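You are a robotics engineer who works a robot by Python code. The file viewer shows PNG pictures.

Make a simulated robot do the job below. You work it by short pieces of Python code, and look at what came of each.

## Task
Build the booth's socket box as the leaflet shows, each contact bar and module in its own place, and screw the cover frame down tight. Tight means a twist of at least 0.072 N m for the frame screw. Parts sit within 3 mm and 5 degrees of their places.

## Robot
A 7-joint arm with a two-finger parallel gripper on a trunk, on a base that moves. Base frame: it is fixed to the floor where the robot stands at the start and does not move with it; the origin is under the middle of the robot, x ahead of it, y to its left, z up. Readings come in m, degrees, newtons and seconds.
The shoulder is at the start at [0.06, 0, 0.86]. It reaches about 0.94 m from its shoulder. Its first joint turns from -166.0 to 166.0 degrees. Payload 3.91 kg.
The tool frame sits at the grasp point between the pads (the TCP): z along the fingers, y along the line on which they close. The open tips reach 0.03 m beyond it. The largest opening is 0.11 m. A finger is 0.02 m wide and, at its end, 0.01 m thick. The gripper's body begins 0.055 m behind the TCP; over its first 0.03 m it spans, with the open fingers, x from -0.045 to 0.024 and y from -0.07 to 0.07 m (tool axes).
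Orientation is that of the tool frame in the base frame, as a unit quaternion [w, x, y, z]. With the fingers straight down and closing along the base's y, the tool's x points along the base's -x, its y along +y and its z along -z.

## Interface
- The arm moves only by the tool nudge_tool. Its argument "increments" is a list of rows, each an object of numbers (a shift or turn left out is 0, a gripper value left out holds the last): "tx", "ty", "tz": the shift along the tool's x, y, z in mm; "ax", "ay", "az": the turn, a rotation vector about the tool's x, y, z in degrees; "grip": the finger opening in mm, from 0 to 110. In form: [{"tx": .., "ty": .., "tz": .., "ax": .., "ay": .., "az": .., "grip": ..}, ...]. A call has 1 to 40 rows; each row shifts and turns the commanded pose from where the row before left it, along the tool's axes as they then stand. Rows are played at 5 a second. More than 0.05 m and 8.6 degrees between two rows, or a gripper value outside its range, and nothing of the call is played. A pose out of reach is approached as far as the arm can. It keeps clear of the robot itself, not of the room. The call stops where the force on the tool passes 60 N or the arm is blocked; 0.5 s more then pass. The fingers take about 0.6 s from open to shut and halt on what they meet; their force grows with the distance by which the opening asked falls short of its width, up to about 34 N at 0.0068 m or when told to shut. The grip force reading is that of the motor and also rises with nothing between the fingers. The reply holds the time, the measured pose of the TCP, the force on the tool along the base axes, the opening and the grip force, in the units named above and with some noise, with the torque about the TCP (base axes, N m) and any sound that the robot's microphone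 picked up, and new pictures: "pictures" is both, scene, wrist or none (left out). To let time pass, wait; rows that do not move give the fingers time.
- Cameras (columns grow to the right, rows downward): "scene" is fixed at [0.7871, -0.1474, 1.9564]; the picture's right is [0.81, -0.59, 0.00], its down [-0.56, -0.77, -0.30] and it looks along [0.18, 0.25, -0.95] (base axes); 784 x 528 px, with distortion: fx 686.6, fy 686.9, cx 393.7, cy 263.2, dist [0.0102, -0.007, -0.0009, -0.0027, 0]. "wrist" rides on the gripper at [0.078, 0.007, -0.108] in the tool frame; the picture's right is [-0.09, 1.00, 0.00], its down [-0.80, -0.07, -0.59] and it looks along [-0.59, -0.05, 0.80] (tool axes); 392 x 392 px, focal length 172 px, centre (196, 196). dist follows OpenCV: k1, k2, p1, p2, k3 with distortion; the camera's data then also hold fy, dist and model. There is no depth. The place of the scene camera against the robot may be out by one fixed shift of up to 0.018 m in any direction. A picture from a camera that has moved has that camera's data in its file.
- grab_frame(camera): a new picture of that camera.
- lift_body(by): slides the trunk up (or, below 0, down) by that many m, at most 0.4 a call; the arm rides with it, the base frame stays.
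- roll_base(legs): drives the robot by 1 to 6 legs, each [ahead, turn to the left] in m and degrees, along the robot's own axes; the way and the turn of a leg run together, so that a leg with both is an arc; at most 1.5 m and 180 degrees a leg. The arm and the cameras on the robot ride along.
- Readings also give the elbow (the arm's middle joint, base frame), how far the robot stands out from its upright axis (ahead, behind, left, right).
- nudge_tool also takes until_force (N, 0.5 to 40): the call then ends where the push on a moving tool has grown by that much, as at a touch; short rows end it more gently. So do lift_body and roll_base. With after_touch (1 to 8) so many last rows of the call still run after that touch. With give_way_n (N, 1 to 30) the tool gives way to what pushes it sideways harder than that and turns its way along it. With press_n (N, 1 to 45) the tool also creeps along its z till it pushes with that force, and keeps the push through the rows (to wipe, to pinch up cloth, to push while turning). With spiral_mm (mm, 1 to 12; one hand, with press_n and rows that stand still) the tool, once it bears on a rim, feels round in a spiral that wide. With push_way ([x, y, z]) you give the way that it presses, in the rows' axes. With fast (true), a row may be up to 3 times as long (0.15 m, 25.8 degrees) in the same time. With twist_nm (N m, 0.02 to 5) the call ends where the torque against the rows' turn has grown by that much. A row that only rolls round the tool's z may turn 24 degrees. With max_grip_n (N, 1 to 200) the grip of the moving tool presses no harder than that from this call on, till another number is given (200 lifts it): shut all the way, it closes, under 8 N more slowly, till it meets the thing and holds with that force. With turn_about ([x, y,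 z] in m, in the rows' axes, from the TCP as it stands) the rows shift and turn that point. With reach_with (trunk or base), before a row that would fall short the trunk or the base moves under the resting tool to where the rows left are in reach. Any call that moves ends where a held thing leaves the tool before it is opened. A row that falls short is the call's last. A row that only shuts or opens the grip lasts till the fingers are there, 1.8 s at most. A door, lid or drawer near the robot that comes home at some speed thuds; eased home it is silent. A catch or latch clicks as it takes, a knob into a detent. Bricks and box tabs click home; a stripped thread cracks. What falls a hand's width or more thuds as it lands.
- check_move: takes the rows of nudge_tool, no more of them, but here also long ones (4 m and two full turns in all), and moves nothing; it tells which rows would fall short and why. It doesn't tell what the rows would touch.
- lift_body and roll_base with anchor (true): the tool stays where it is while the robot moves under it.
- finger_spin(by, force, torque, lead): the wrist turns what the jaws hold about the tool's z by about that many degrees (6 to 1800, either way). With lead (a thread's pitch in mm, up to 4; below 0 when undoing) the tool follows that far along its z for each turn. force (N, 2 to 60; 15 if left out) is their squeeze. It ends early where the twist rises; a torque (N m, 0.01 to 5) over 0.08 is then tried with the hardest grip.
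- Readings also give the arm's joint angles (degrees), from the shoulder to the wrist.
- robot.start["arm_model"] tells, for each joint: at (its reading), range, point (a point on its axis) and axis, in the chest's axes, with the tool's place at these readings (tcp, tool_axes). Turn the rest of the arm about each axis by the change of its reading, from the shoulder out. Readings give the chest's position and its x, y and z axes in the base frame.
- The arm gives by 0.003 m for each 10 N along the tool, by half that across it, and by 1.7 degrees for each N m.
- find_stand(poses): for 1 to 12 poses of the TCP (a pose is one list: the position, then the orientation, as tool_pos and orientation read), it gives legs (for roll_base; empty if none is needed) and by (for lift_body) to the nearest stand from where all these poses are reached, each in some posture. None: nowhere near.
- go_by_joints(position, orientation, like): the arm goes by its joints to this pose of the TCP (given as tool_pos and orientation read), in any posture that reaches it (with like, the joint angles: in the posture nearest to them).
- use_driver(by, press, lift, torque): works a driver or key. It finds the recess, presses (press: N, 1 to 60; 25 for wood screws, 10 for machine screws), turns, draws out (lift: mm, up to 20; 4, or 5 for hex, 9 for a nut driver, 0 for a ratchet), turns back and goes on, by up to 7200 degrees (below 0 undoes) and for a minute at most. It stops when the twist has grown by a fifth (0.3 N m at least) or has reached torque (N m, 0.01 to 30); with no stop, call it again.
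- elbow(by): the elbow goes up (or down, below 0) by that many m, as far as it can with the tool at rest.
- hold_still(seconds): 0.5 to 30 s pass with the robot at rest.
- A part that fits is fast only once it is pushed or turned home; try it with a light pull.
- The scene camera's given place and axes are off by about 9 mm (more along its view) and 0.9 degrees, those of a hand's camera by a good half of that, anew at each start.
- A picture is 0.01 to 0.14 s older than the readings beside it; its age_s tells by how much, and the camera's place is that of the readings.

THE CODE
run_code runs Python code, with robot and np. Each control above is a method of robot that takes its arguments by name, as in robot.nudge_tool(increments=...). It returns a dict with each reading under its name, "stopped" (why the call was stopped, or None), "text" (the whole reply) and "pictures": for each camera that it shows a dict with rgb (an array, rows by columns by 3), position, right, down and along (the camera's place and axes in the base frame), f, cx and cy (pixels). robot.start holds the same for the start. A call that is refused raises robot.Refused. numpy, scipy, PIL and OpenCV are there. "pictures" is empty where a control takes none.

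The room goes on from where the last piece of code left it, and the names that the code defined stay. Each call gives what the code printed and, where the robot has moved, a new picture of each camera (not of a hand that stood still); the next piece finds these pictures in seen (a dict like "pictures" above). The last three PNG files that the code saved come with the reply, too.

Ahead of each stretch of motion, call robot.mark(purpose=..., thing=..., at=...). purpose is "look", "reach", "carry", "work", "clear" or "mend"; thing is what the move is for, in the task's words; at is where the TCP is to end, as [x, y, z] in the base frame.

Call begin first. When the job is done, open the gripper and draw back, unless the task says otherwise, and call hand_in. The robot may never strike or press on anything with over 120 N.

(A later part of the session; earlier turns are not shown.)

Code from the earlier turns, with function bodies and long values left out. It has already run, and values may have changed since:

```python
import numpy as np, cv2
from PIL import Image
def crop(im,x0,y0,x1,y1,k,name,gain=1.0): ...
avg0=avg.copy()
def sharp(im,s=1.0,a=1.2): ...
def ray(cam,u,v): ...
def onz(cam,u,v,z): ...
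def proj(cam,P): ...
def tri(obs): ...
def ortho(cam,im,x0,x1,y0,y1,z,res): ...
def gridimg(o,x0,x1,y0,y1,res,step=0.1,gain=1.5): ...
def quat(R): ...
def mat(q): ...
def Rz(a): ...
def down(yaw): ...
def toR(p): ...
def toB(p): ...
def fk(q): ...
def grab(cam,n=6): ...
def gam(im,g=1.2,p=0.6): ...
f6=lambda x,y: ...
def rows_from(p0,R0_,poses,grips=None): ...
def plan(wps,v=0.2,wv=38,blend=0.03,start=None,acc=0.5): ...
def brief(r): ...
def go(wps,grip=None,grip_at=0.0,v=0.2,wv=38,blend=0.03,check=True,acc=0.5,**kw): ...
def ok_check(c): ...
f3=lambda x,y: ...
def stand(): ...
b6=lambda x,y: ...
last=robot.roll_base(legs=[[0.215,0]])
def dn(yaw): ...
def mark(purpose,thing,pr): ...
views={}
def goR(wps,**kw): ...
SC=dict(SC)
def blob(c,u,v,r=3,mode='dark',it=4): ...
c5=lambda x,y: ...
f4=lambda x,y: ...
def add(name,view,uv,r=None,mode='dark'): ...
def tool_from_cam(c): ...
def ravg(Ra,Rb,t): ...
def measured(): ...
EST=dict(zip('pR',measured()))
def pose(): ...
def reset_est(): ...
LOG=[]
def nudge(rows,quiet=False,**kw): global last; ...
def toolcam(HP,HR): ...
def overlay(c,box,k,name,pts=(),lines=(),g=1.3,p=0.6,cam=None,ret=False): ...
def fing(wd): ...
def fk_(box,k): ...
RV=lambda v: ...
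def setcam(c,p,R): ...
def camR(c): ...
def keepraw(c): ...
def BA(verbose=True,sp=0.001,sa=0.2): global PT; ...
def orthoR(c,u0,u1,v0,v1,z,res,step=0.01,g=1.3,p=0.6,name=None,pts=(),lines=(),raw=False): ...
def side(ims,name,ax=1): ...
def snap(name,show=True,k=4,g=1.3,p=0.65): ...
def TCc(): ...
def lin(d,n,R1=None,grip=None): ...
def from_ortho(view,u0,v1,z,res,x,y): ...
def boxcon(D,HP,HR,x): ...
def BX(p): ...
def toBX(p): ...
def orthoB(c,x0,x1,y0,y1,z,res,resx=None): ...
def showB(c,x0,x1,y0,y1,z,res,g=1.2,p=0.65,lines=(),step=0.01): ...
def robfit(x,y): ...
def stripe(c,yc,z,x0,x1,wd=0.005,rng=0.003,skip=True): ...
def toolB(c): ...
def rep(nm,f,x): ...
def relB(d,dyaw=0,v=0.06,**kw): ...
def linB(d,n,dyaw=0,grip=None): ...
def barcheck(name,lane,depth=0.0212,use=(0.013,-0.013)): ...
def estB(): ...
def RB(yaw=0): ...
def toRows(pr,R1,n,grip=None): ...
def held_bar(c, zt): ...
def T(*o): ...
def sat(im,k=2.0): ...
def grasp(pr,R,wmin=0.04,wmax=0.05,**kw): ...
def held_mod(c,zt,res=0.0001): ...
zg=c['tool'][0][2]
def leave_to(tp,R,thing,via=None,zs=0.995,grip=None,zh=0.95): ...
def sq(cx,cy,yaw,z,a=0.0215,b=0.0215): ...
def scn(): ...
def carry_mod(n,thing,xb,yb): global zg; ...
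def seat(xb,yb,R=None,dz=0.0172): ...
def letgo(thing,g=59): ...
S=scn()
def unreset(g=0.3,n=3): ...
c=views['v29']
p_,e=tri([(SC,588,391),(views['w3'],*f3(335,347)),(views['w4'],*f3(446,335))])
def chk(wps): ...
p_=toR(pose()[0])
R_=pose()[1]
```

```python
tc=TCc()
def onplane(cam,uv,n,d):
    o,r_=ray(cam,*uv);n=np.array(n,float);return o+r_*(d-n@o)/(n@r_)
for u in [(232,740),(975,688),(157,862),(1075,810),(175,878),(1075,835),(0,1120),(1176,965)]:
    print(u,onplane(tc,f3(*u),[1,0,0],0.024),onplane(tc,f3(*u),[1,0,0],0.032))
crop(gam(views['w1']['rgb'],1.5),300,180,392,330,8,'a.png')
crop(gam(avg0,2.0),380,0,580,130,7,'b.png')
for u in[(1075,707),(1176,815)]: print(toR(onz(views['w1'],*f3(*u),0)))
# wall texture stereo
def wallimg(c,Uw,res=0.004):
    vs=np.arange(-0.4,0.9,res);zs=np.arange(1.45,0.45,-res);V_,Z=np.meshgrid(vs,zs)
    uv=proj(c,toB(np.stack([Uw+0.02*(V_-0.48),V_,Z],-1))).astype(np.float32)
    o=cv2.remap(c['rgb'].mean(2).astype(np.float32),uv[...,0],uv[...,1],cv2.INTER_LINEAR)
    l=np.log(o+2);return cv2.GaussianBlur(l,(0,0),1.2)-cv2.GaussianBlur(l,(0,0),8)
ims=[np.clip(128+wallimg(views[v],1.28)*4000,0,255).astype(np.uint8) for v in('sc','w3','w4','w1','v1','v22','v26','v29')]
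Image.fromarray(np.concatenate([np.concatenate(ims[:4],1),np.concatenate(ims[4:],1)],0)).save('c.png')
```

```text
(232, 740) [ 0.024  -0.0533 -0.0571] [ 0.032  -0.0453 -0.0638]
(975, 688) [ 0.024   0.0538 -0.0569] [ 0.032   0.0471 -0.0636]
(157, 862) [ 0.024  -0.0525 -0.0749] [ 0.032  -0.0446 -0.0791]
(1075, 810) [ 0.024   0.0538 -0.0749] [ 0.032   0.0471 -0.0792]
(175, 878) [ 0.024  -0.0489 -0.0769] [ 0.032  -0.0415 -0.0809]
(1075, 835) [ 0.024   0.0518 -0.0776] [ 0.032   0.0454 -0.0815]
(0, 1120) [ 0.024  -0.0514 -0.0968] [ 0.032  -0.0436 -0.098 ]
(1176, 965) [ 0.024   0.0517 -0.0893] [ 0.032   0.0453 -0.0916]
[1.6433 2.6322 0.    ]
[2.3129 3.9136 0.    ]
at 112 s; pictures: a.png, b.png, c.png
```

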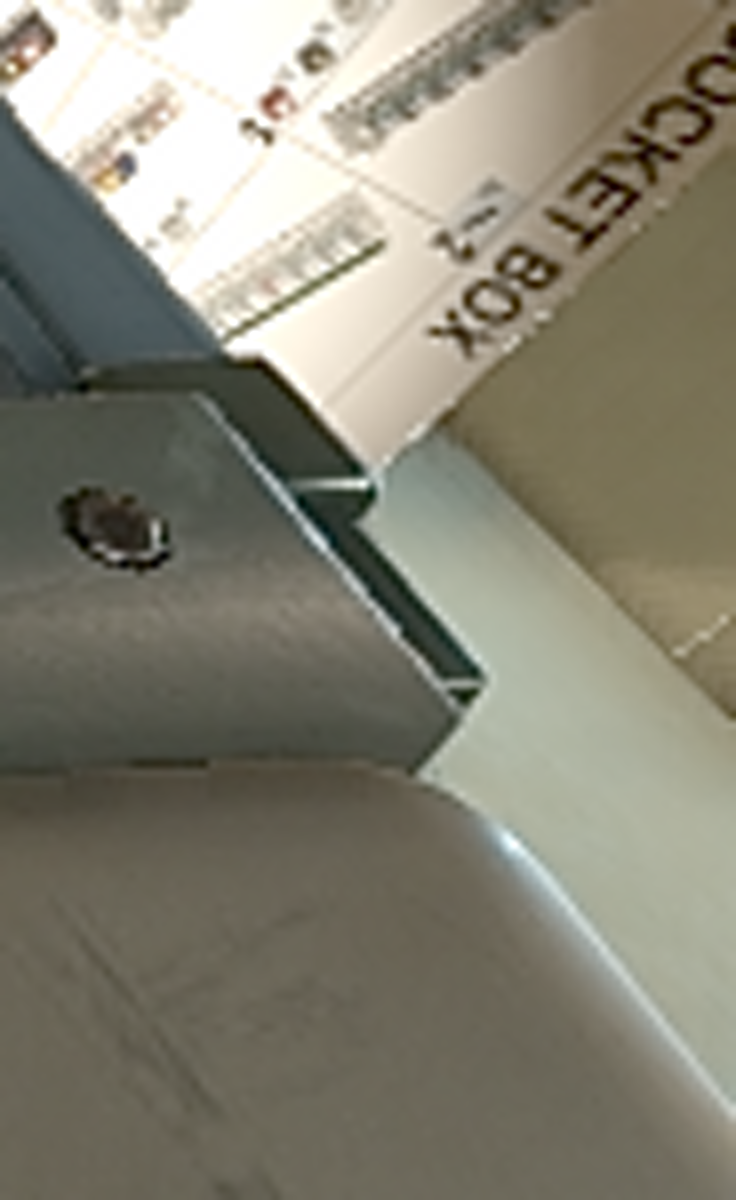

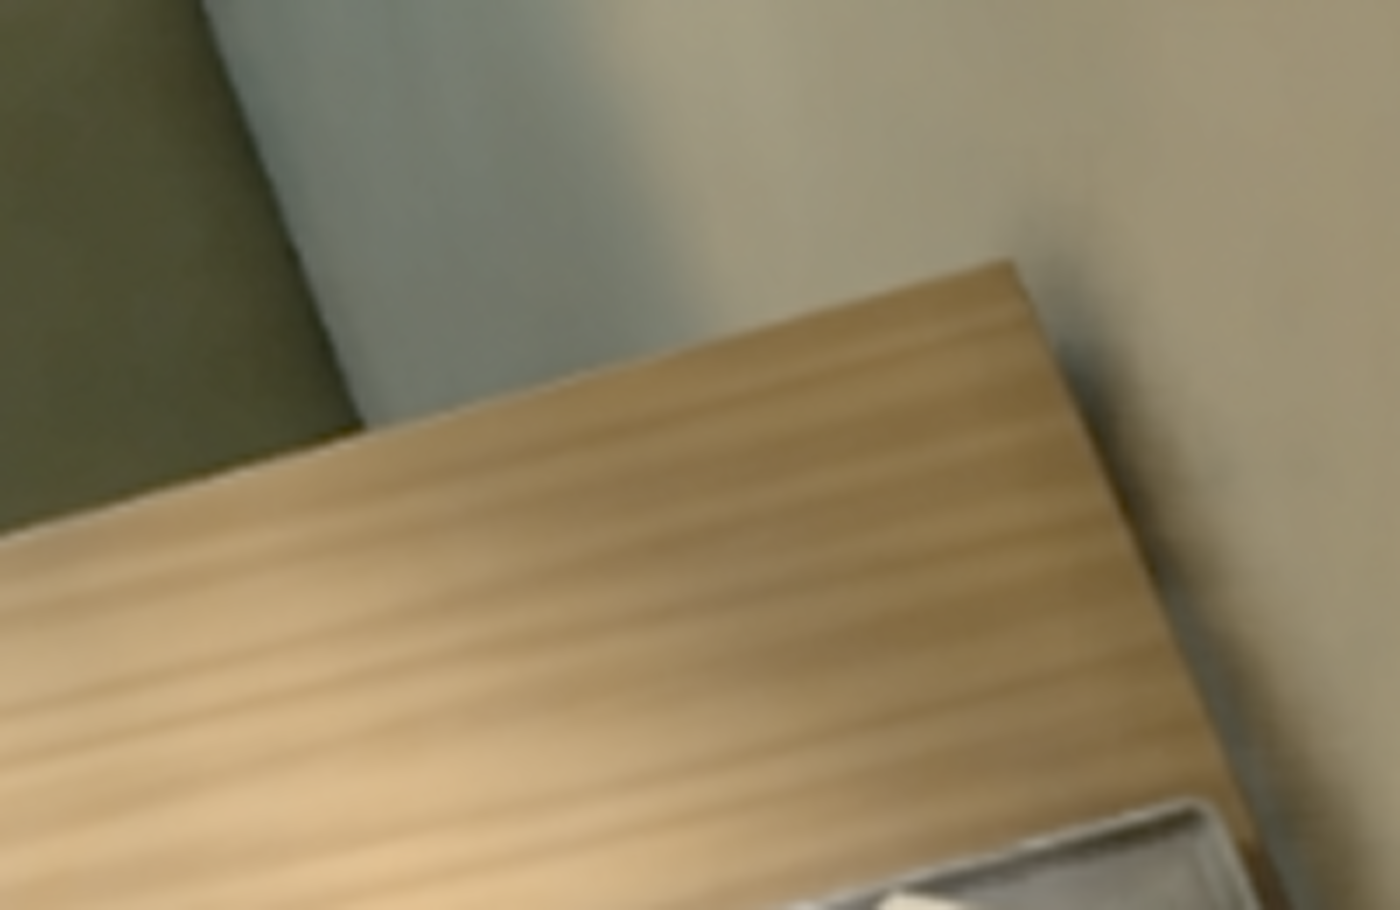

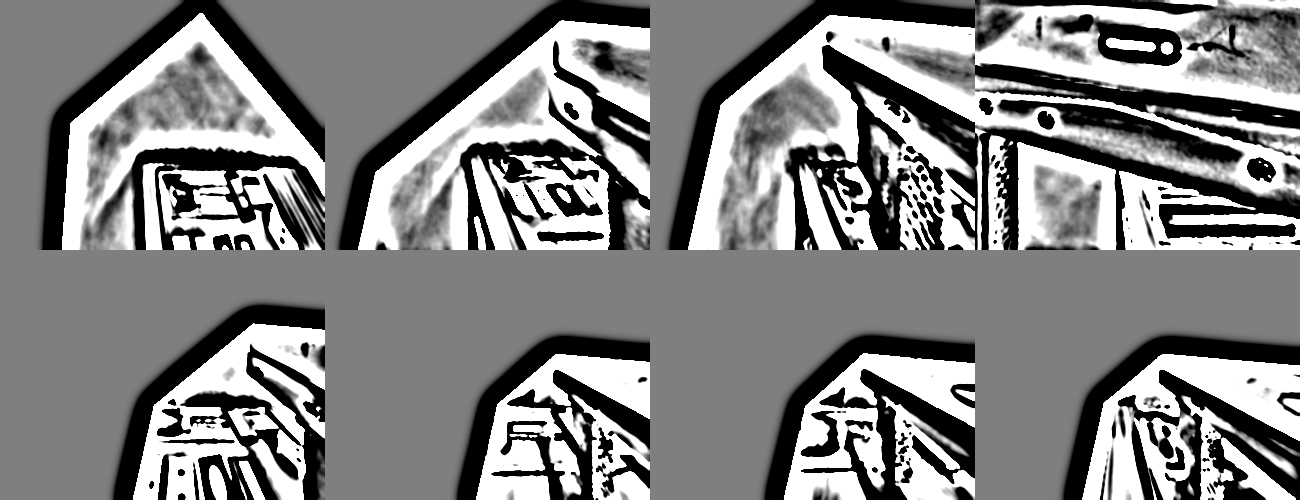

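```python
print(toR(onz(SC,431.6,60.7,0)),toR(onz(SC,407.9,0,0)))
for u in[(594,122),(590,114),(599,146),(552,103)]: print(u,toR(onz(SC,*u,1.153))-[1.1257,0.438,0],toR(onz(SC,*u,1.175))-[1.1257,0.438,0])
def wallL(c,Uw,v0,v1,z0,z1,res=0.003):
    vs=np.arange(v0,v1,res);zs=np.arange(z1,z0,-res);V_,Z=np.meshgrid(vs,zs)
    uv=proj(c,toB(np.stack([Uw+0.015*(V_-0.48),V_,Z],-1))).astype(np.float32)
    o=cv2.remap(c['rgb'].mean(2).astype(np.float32),uv[...,0],uv[...,1],cv2.INTER_LINEAR)
    m=cv2.erode((o>1).astype(np.uint8),np.ones((5,5))).astype(np.float32)
    l=np.log(o+2);G=lambda a,s_:cv2.GaussianBlur(a*m,(0,0),s_)/np.maximum(cv2.GaussianBlur(m,(0,0),s_),1e-3)
    d=G(l,1.0)-G(l,4);d=d-G(d,6)
    return np.clip(d,-.01,.01),cv2.erode(m,np.ones((11,11)),borderValue=0)>0
for a,b,reg in[('sc','w4',(-0.2,0.6,0.93,1.35)),('sc','w3',(-0.2,0.45,0.93,1.35)),('w3','w4',(-0.3,0.08,0.5,1.3)),('sc','w4',(-0.2,0.08,0.5,1.3))]:
    o=[]
    for Uw in np.arange(1.23,1.34,0.005):
        A,ma=wallL(views[a],Uw,*reg);B,mb=wallL(views[b],Uw,*reg);m=ma&mb;o.append(np.corrcoef(A[m],B[m])[0,1])
    print(a,b,1.23+0.005*np.argmax(o),np.round(o,2))
```

```text
[1.2937 1.3112 0.    ] [1.2937 1.5596 0.    ]
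(594, 122) [0.0466 0.0069 1.153 ] [ 0.0363 -0.0025  1.175 ]
(590, 114) [0.0461 0.0194 1.153 ] [0.0358 0.0097 1.175 ]
(599, 146) [ 0.0392 -0.0272  1.153 ] [ 0.0291 -0.0357  1.175 ]
(552, 103) [0.0048 0.0501 1.153 ] [-0.0044  0.0395  1.175 ]
sc w4 1.27 [ 0.05  0.05  0.05  0.01 -0.01  0.    0.02  0.06  0.08  0.08  0.06  0.03  0.   -0.03 -0.04 -0.03 -0.    0.02  0.03  0.04  0.03  0.03  0.03]
sc w3 1.2449999999999999 [-0.1   0.1   0.27  0.3   0.28  0.25  0.17  0.15  0.14  0.09  0.05  0.05  0.05  0.06  0.05  0.03 -0.02 -0.06 -0.08 -0.08 -0.03  0.02  0.04]
w3 w4 1.26 [0.02 0.08 0.12 0.21 0.3  0.44 0.53 0.51 0.4  0.28 0.21 0.17 0.14 0.13 0.11 0.08 0.06 0.06 0.07 0.08 0.09 0.1  0.09]
sc w4 1.26 [0.1  0.13 0.21 0.3  0.31 0.32 0.32 0.32 0.31 0.3  0.28 0.26 0.25 0.22 0.18 0.15 0.14 0.12 0.1  0.09 0.08 0.06 0.04]
at 112 s; pictures: none, as the robot has not moved
```

```python
letgo('white socket module',59)
leave_to([1.172,0.4745],dn(83.3),'blue module',zh=0.962)
mark('reach','blue module',[1.193,0.4787,0.921])
nudge(toRows([1.193,0.4787,0.948],dn(83.3),5),until_force=4)
c=snap('v32',show=False)
overlay(c,(0,0,392,245),4,'a.png',lines=[sq(1.193,0.4787,83.3,0.906),sq(1.1515,0.558,58.3,0.906)],g=2)
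overlay(c,(165,185,265,240),14,'c.png',g=2)
S=scn();side([showB(S,-0.18,0.18,-0.045,0.045,0.9235,0.00025,g=2,step=0.023)],'b.png')
```

```text
t 117.0 room [1.1725 0.4739 0.9615] yawR 83.25 z [ 0.0013  0.0015 -1.    ] F [0.7 0.4 0. ] T [ 0.006 -0.019 -0.01 ] w 0.0591 gf 0.0 q [-32.2, 66.8, 15.6, 48.8, -15.6, 65.9, -38.2]  
  >> joints allow a turn about the tool's z of : [230.0, -140.0]
  >> stops so far : 1
   est [1.172  0.4741 0.9619] innov mm [ 0.  -1.1 -0.4] deg [ 0.03 -0.01 -0.1 ] chest z 1.1605
t 118.7 room [1.1936 0.4776 0.9487] yawR 83.25 z [ 0.0013  0.0015 -1.    ] F [0.2 0.8 0.5] T [ 0.006 -0.019 -0.01 ] w 0.0591 gf 0.1 q [-32.8, 73.3, 15.5, 37.3, -15.6, 70.7, -40.5]  
  >> joints allow a turn about the tool's z of : [230.0, -140.0]
  >> stops so far : 1
   est [1.1931 0.4782 0.9481] innov mm [ 0.5 -1.8  0.5] deg [-0.   -0.06 -0.07] chest z 1.1605
at 119 s; pictures: scene, wrist, a.png, c.png, b.png
```

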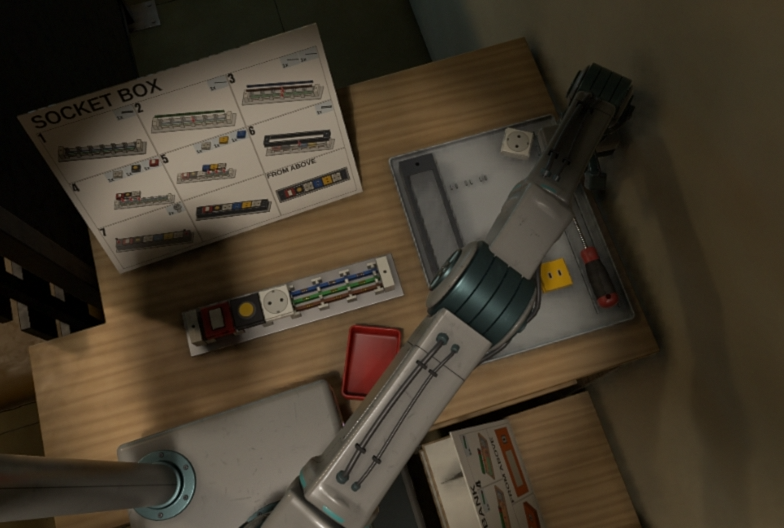

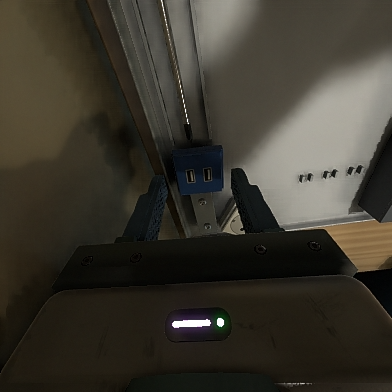

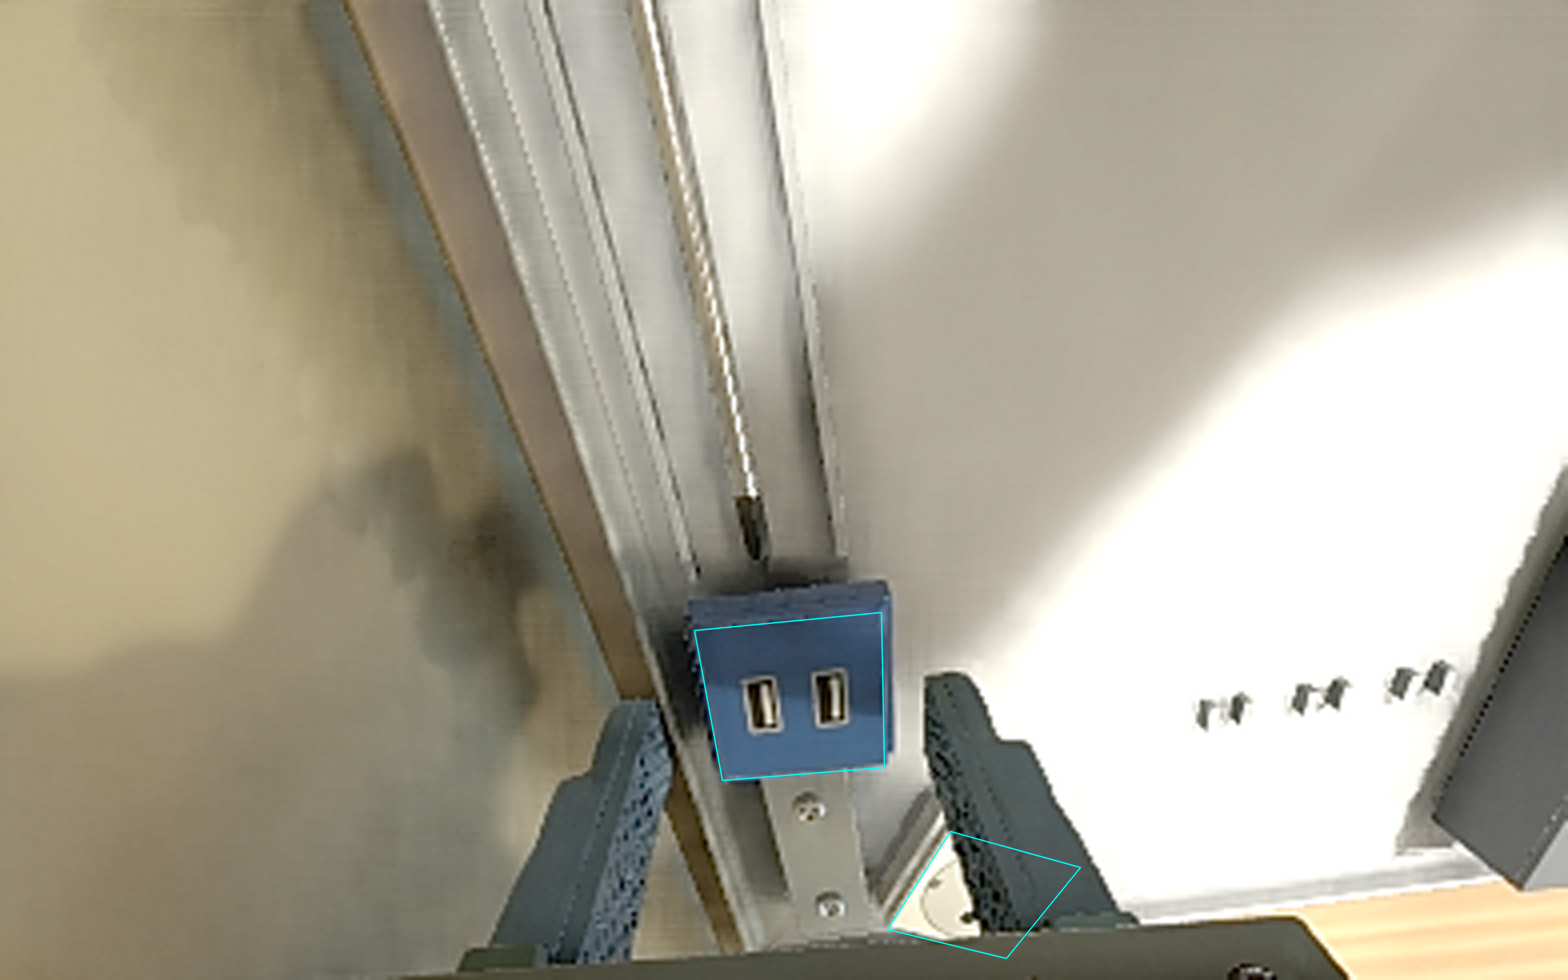

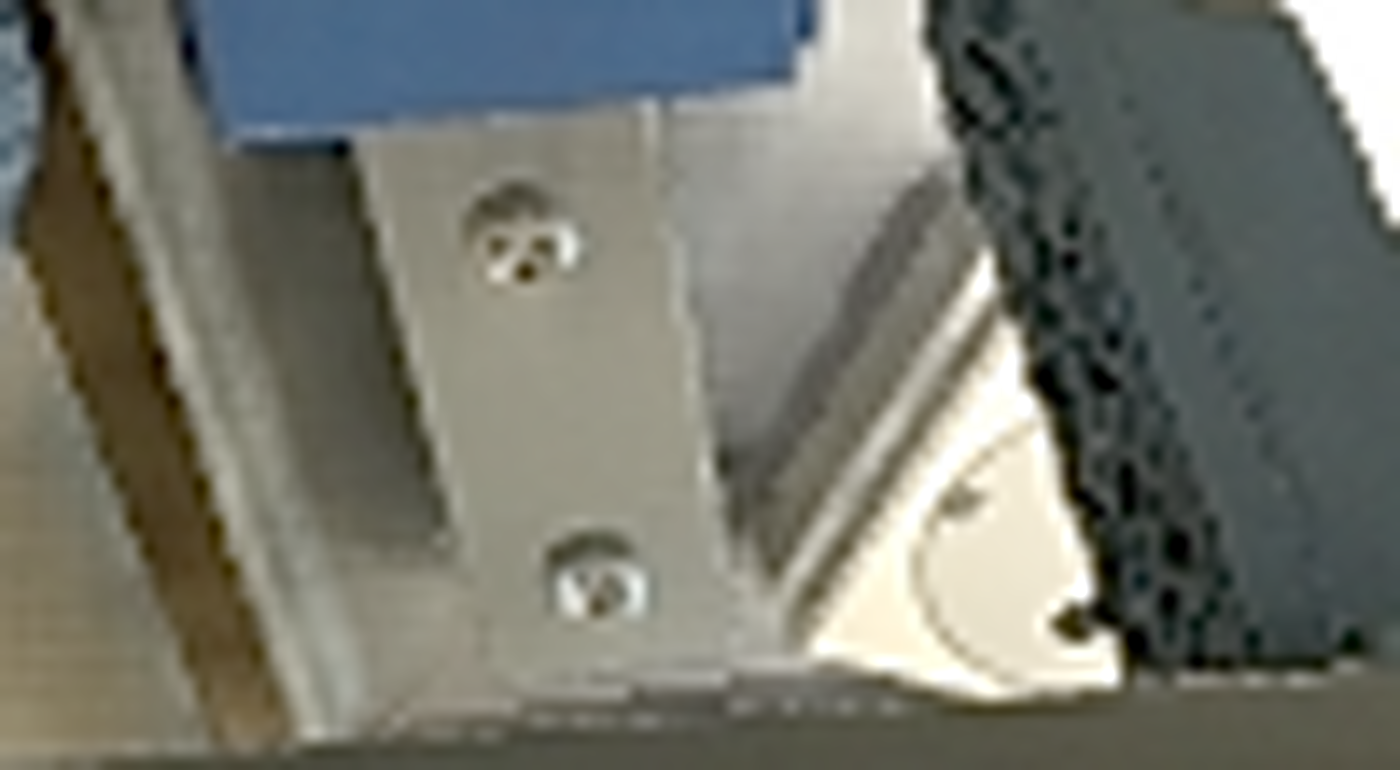

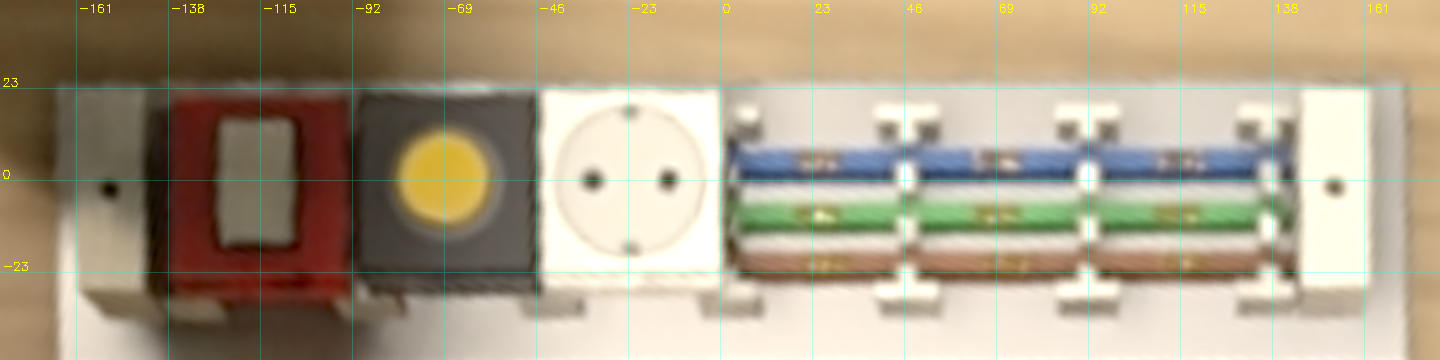

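```python
grasp([1.193,0.4784,0.9245],dn(83.3))
def carry_mod(n,thing,xb,yb,back=(0,0),R=None,off=np.zeros(3),ztop=0.9062):
    global zg
    R=RB(0.1) if R is None else R
    c=snap('v%d'%n,show=False);zg=c['tool'][0][2];print('zg',zg)
    p_=toR(pose()[0]);R_=pose()[1]
    mark('carry',thing,BX([xb,yb,zg+0.0172]))
    goR([([p_[0],p_[1],zg+0.035],R_),([p_[0]+back[0],p_[1]+back[1],0.995],R_),(BX([xb,yb,1.0]),R),(BX([xb,yb,zg+0.044]),R)],v=0.18,blend=0.03,acc=0.35)
    c=snap('v%d'%(n+1),show=False);tb=toolB(c);print(tb,estB())
    side([showB(c,xb-0.075,xb+0.085,-0.035,0.035,z,0.00011,g=2) for z in (0.906,tb[0][2]-(zg-ztop))],'a.png',0)
carry_mod(33,'blue module',0.023,0,back=(-0.03,-0.01))
side([held_mod(views['v24'],0.9200-0.9062),held_mod(views['v34'],zg-0.9062)],'b.png')
overlay(views['v33'],(165,195,265,240),14,'c.png',g=2)
```

```text
t 120.8 room [1.1935 0.4785 0.9253] yawR 83.25 z [ 0.  0. -1.] F [-0.3 -0.8 -0.1] T [-0.073 -0.003 -0.02 ] w 0.0481 gf 33.9 q [-33.0, 75.2, 15.2, 37.1, -15.8, 68.9, -40.4]  
  >> mean force : [-0.13, -0.24, 0.48]
  >> joints allow a turn about the tool's z of : [230.0, -140.0]
  >> stops so far : 1
   est [1.1931 0.4782 0.9245] innov mm [ 0.3 -1.1  0.2] deg [-0.09  0.   -0.08] chest z 1.1605
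zg 0.9247302863721842
t 125.1 room [0.7362 0.4073 0.968 ] yawR 178.55 z [ 0.002   0.0003 -1.    ] F [ 0.1 -0.3 -0.6] T [-0.003  0.01   0.   ] w 0.0481 gf 33.8 q [-43.0, 32.5, 35.6, 129.0, -39.7, 29.6, -68.6]  
  >> joints allow a turn about the tool's z of : [320.0, -130.0]
  >> stops so far : 1
   est [0.7351 0.4076 0.9687] innov mm [ 1.5 -0.5 -0.1] deg [-0.01 -0.18 -0.04] chest z 1.1605
(array([ 0.0245, -0.0005,  0.9687]), np.float64(0.06251212739021782), array([ 0.0032, -0.0002, -1.    ])) (array([ 0.0233, -0.0001,  0.9687]), np.float64(0.09249998536140225))
at 125 s; pictures: scene, wrist, a.png, b.png, c.png
```

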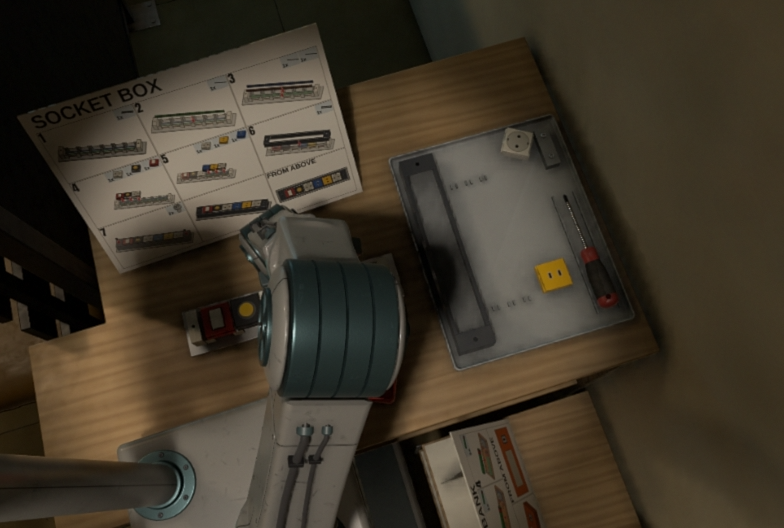

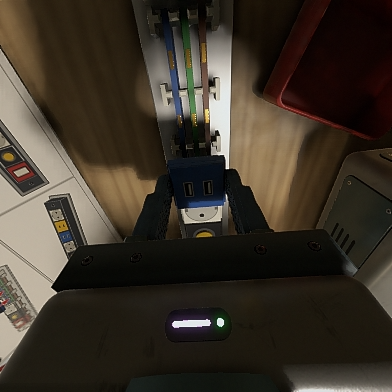

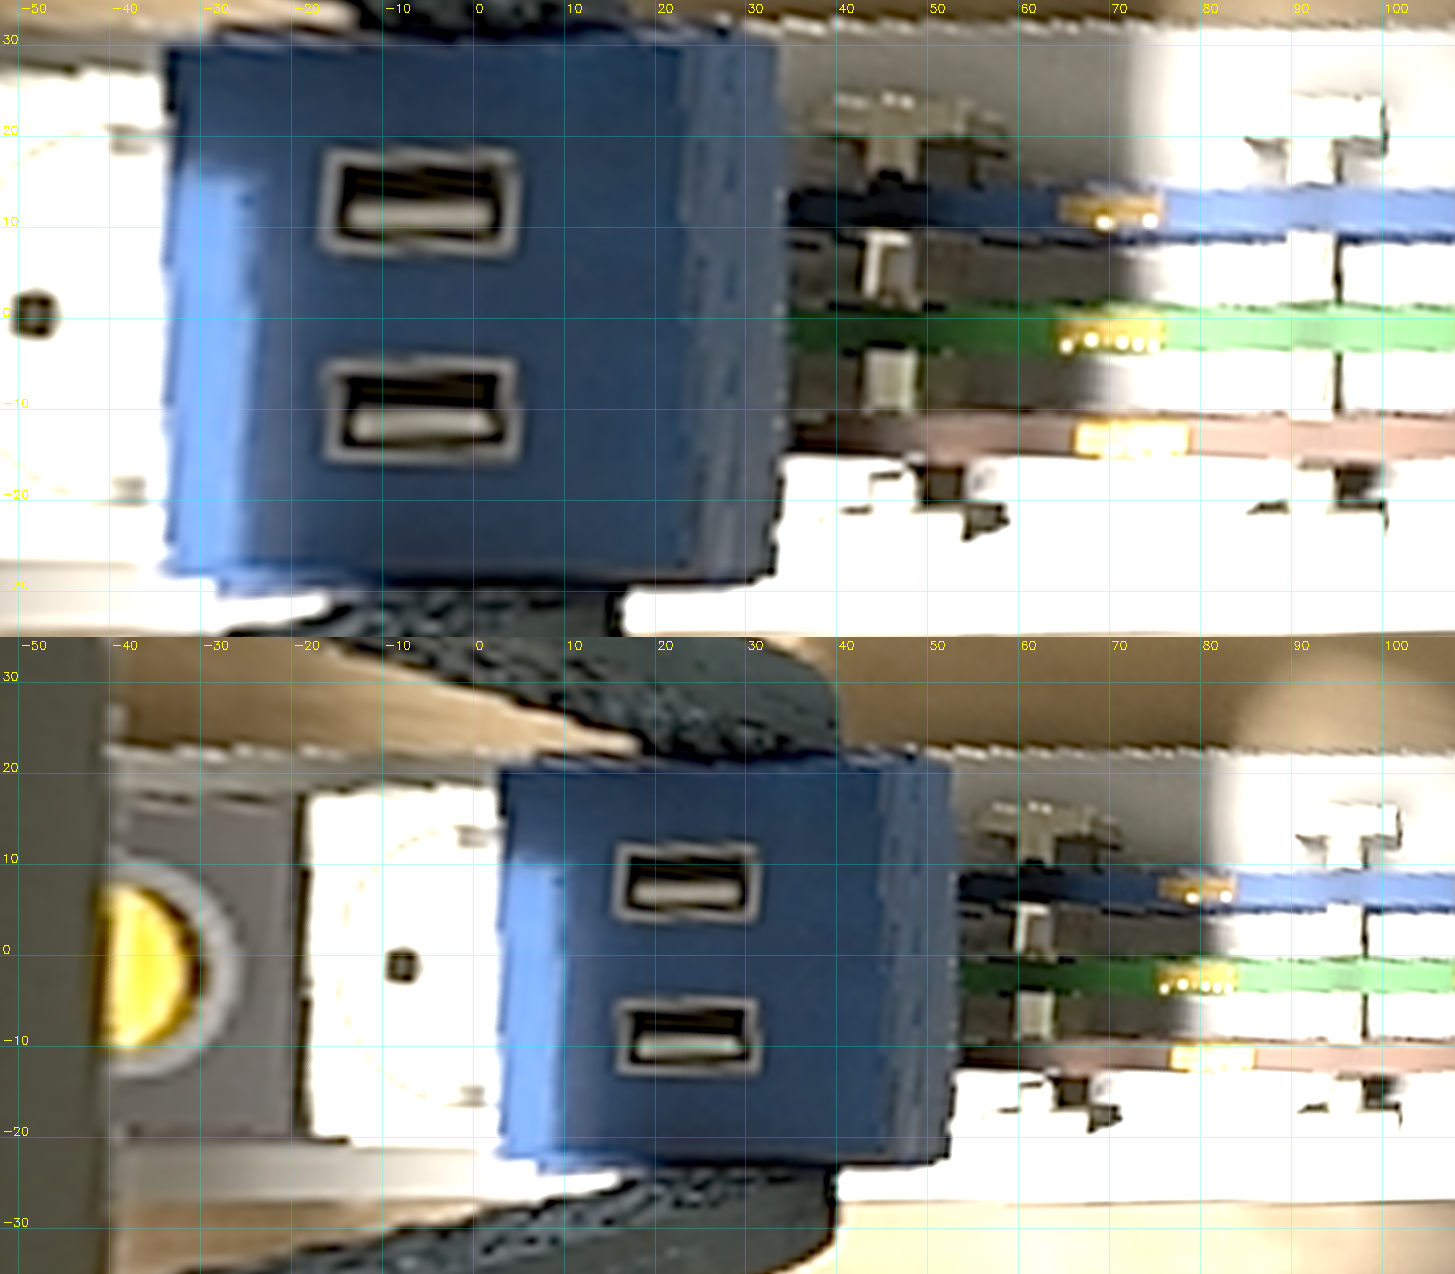

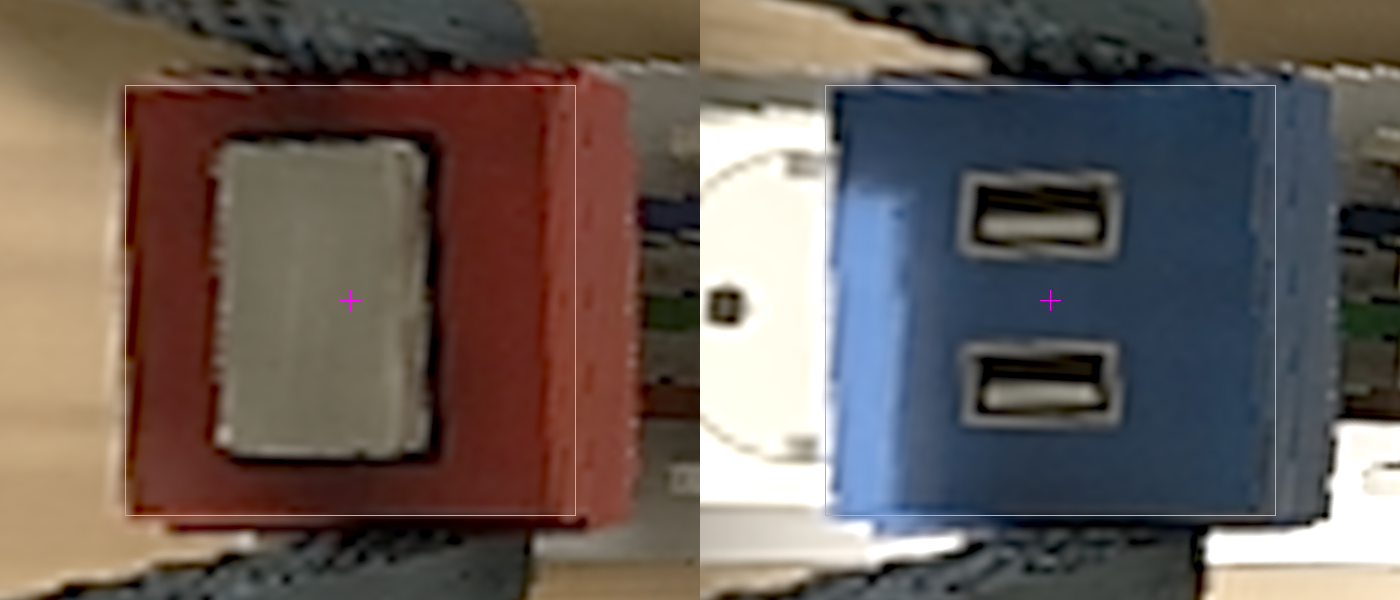

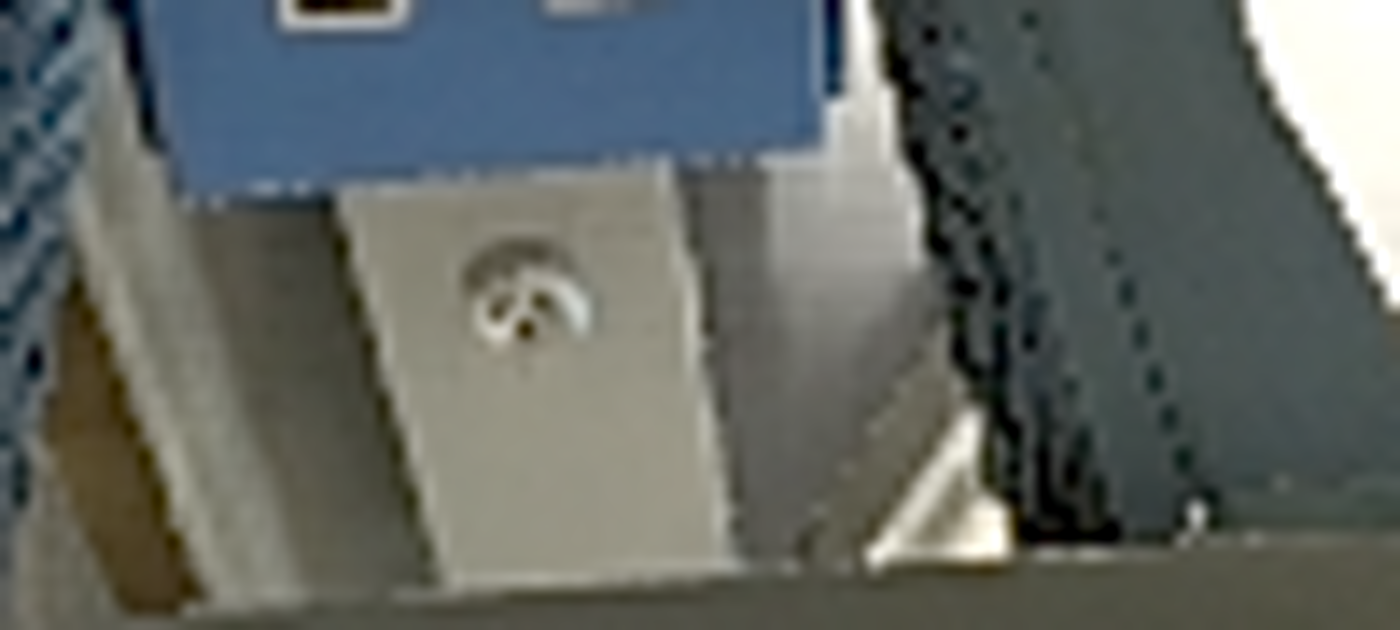

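```python
# leaflet plane
Lb=toR(onz(SC,120.5,273.2,0.881));Rb=toR(onz(SC,362.3,191,0.881));ex=(Rb-Lb)/np.linalg.norm(Rb-Lb)
o_=PT['lbtn'];ey=(o_-Lb)-((o_-Lb)@ex)*ex;ey/=np.linalg.norm(ey);print(ex,ey)
def leaf(c,res=0.00007):
    X,Y=np.meshgrid(np.arange(0.008,0.058,res),np.arange(0.012,-0.012,-res))
    uv=proj(c,toB(o_+X[...,None]*ex+Y[...,None]*ey)).astype(np.float32)
    return gam(cv2.remap(c['rgb'].astype(np.float32),uv[...,0],uv[...,1],cv2.INTER_CUBIC),1.3,.7).astype(np.uint8)
for v,c in views.items():
    if v=='sc':continue
    P_=toB(o_+0.032*ex);uv=proj(c,P_)
    if -10<uv[0]<392 and 0<uv[1]<260: print(v,uv.round(),np.linalg.norm(proj(c,P_+toB(ey)*0.001)-uv).round(2))
ims=[leaf(views[v]) for v in('v6','v11','v34','v28','v31','v24')]
Image.fromarray(np.concatenate([np.concatenate(ims[i:i+2],1) for i in(0,2,4)],0)).save('a.png')
side([overlay(views['v28'],(0,130,50,240),10,None,ret=True),overlay(views['v31'],(15,150,65,260),10,None,ret=True)],'b.png')
```

```text
[0.9992 0.0408 0.    ] [-0.0183  0.4487  0.8935]
w4 [248. 232.] 0.23
v1 [306. 214.] 0.48
w1 [280. 213.] 0.2
w2 [ 61. 203.] 0.27
w3 [201. 236.] 0.23
v2 [352. 253.] 0.75
v6 [ -2. 114.] 1.37
v21 [ -6. 115.] 1.55
at 125 s; pictures: a.png, b.png
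```

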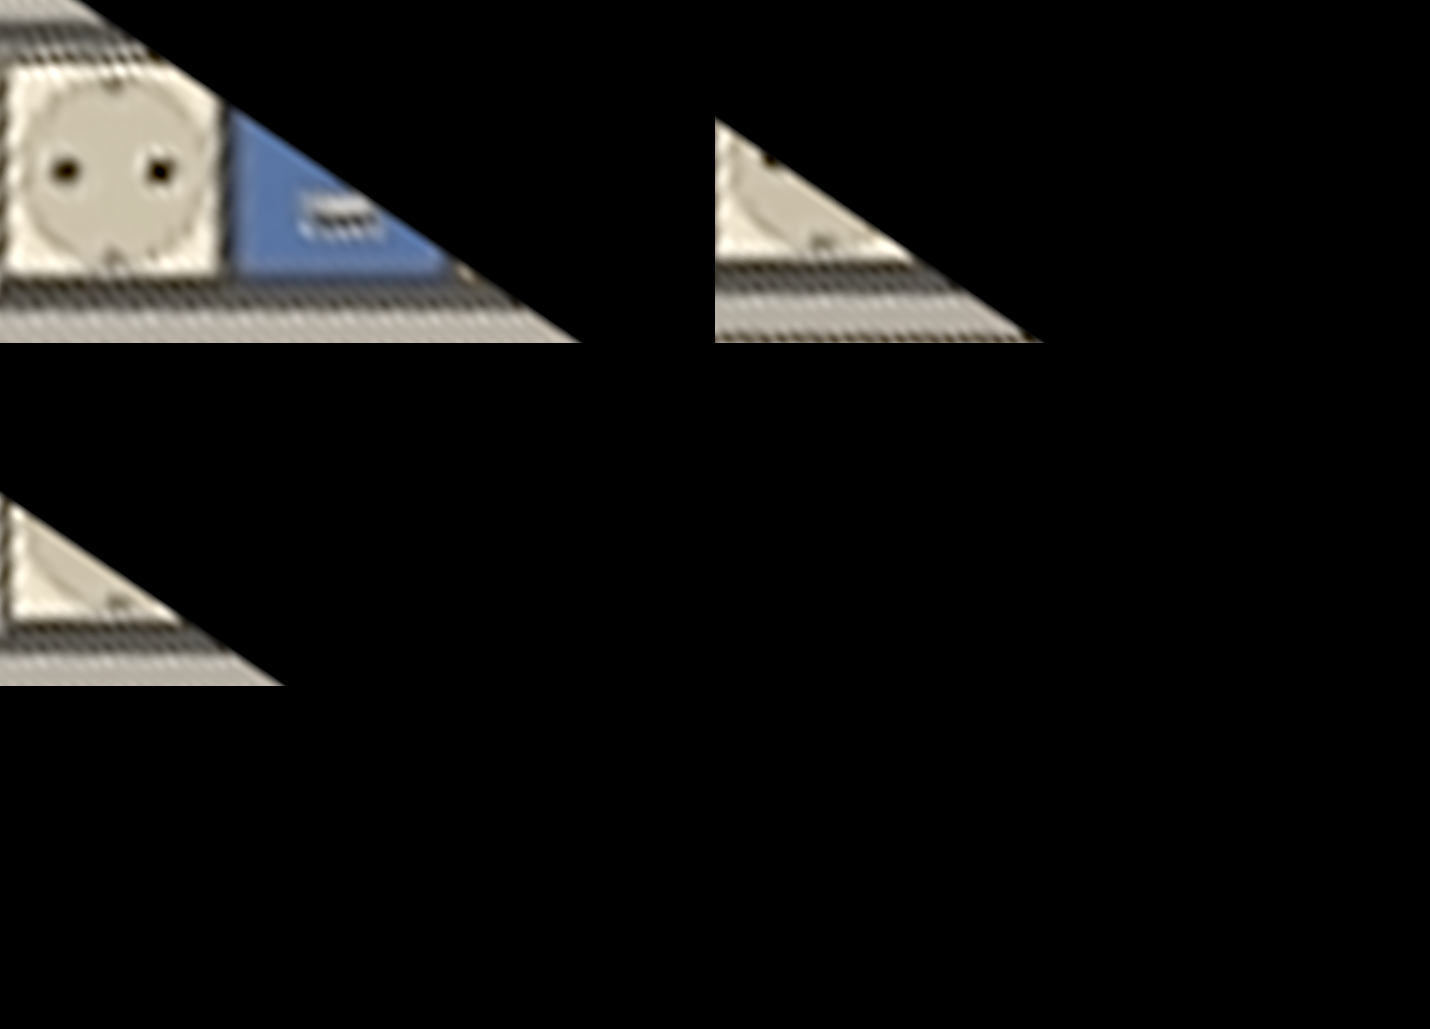

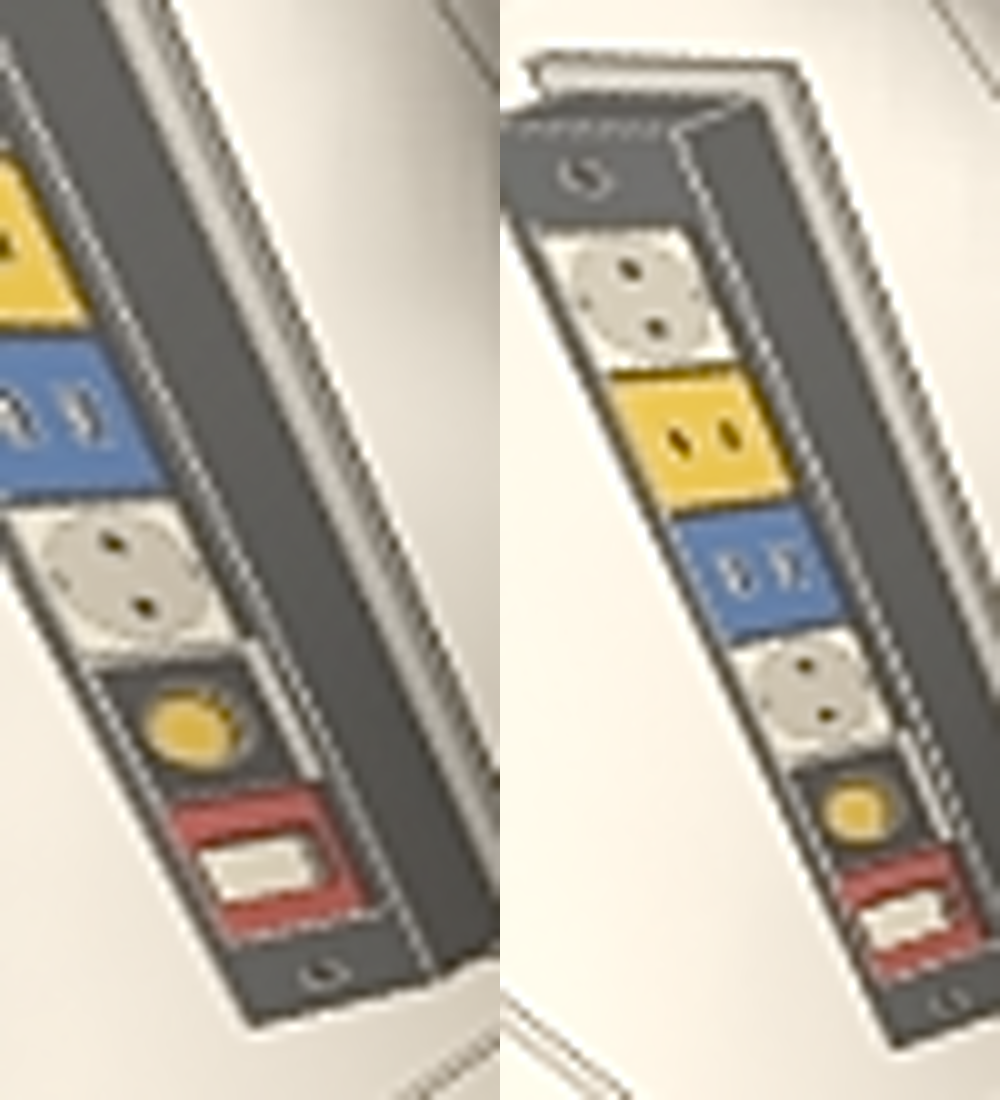

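```python
mark('carry','blue module',BX([0.022,-0.0005,zg+0.0172]))
prof=np.array([6,14,20,23,23.5,23.5,23,20,15,9,3]);prof=prof/prof.sum()*180
rows=linB([-0.0011,-0.0003,0.008],1)+[dict(az=float(a)) for a in prof]+[dict(tz=5),dict(tz=5)]
print(robot.check_move(increments=rows)['text'])
nudge(rows)
c=snap('v35',show=False);tb=toolB(c);print(tb,estB())
side([showB(c,-0.07,0.09,-0.035,0.035,z,0.00011,g=1.3) for z in (0.9235,tb[0][2]-(zg-0.9062))],'a.png',0)
side([showB(c,0.02,0.18,-0.035,0.035,z,0.00011,g=1.3) for z in (0.906,)],'b.png',0)
```

```text
every row is in reach
t 128.2 room [0.7349 0.4079 0.9658] yawR -1.11 z [-0.002  -0.0003 -1.    ] F [ 0.1 -0.1 -0.4] T [-0.01  -0.003 -0.02 ] w 0.0481 gf 34.1 q [-81.1, 28.2, -8.8, 129.1, 10.9, 23.4, 64.6]  
  >> joints allow a turn about the tool's z of : [140.0, -310.0]
  >> stops so far : 1
   est [0.7342 0.4075 0.9666] innov mm [ 1.   1.  -0.8] deg [0.   0.19 0.24] chest z 1.1614
(array([0.0232, 0.0007, 0.9659]), np.float64(-179.6718877572006), array([-0.0026, -0.0001, -1.    ])) (array([ 0.0224, -0.0002,  0.9666]), np.float64(-179.86037748183338))
at 128 s; pictures: scene, wrist, a.png, b.png
```

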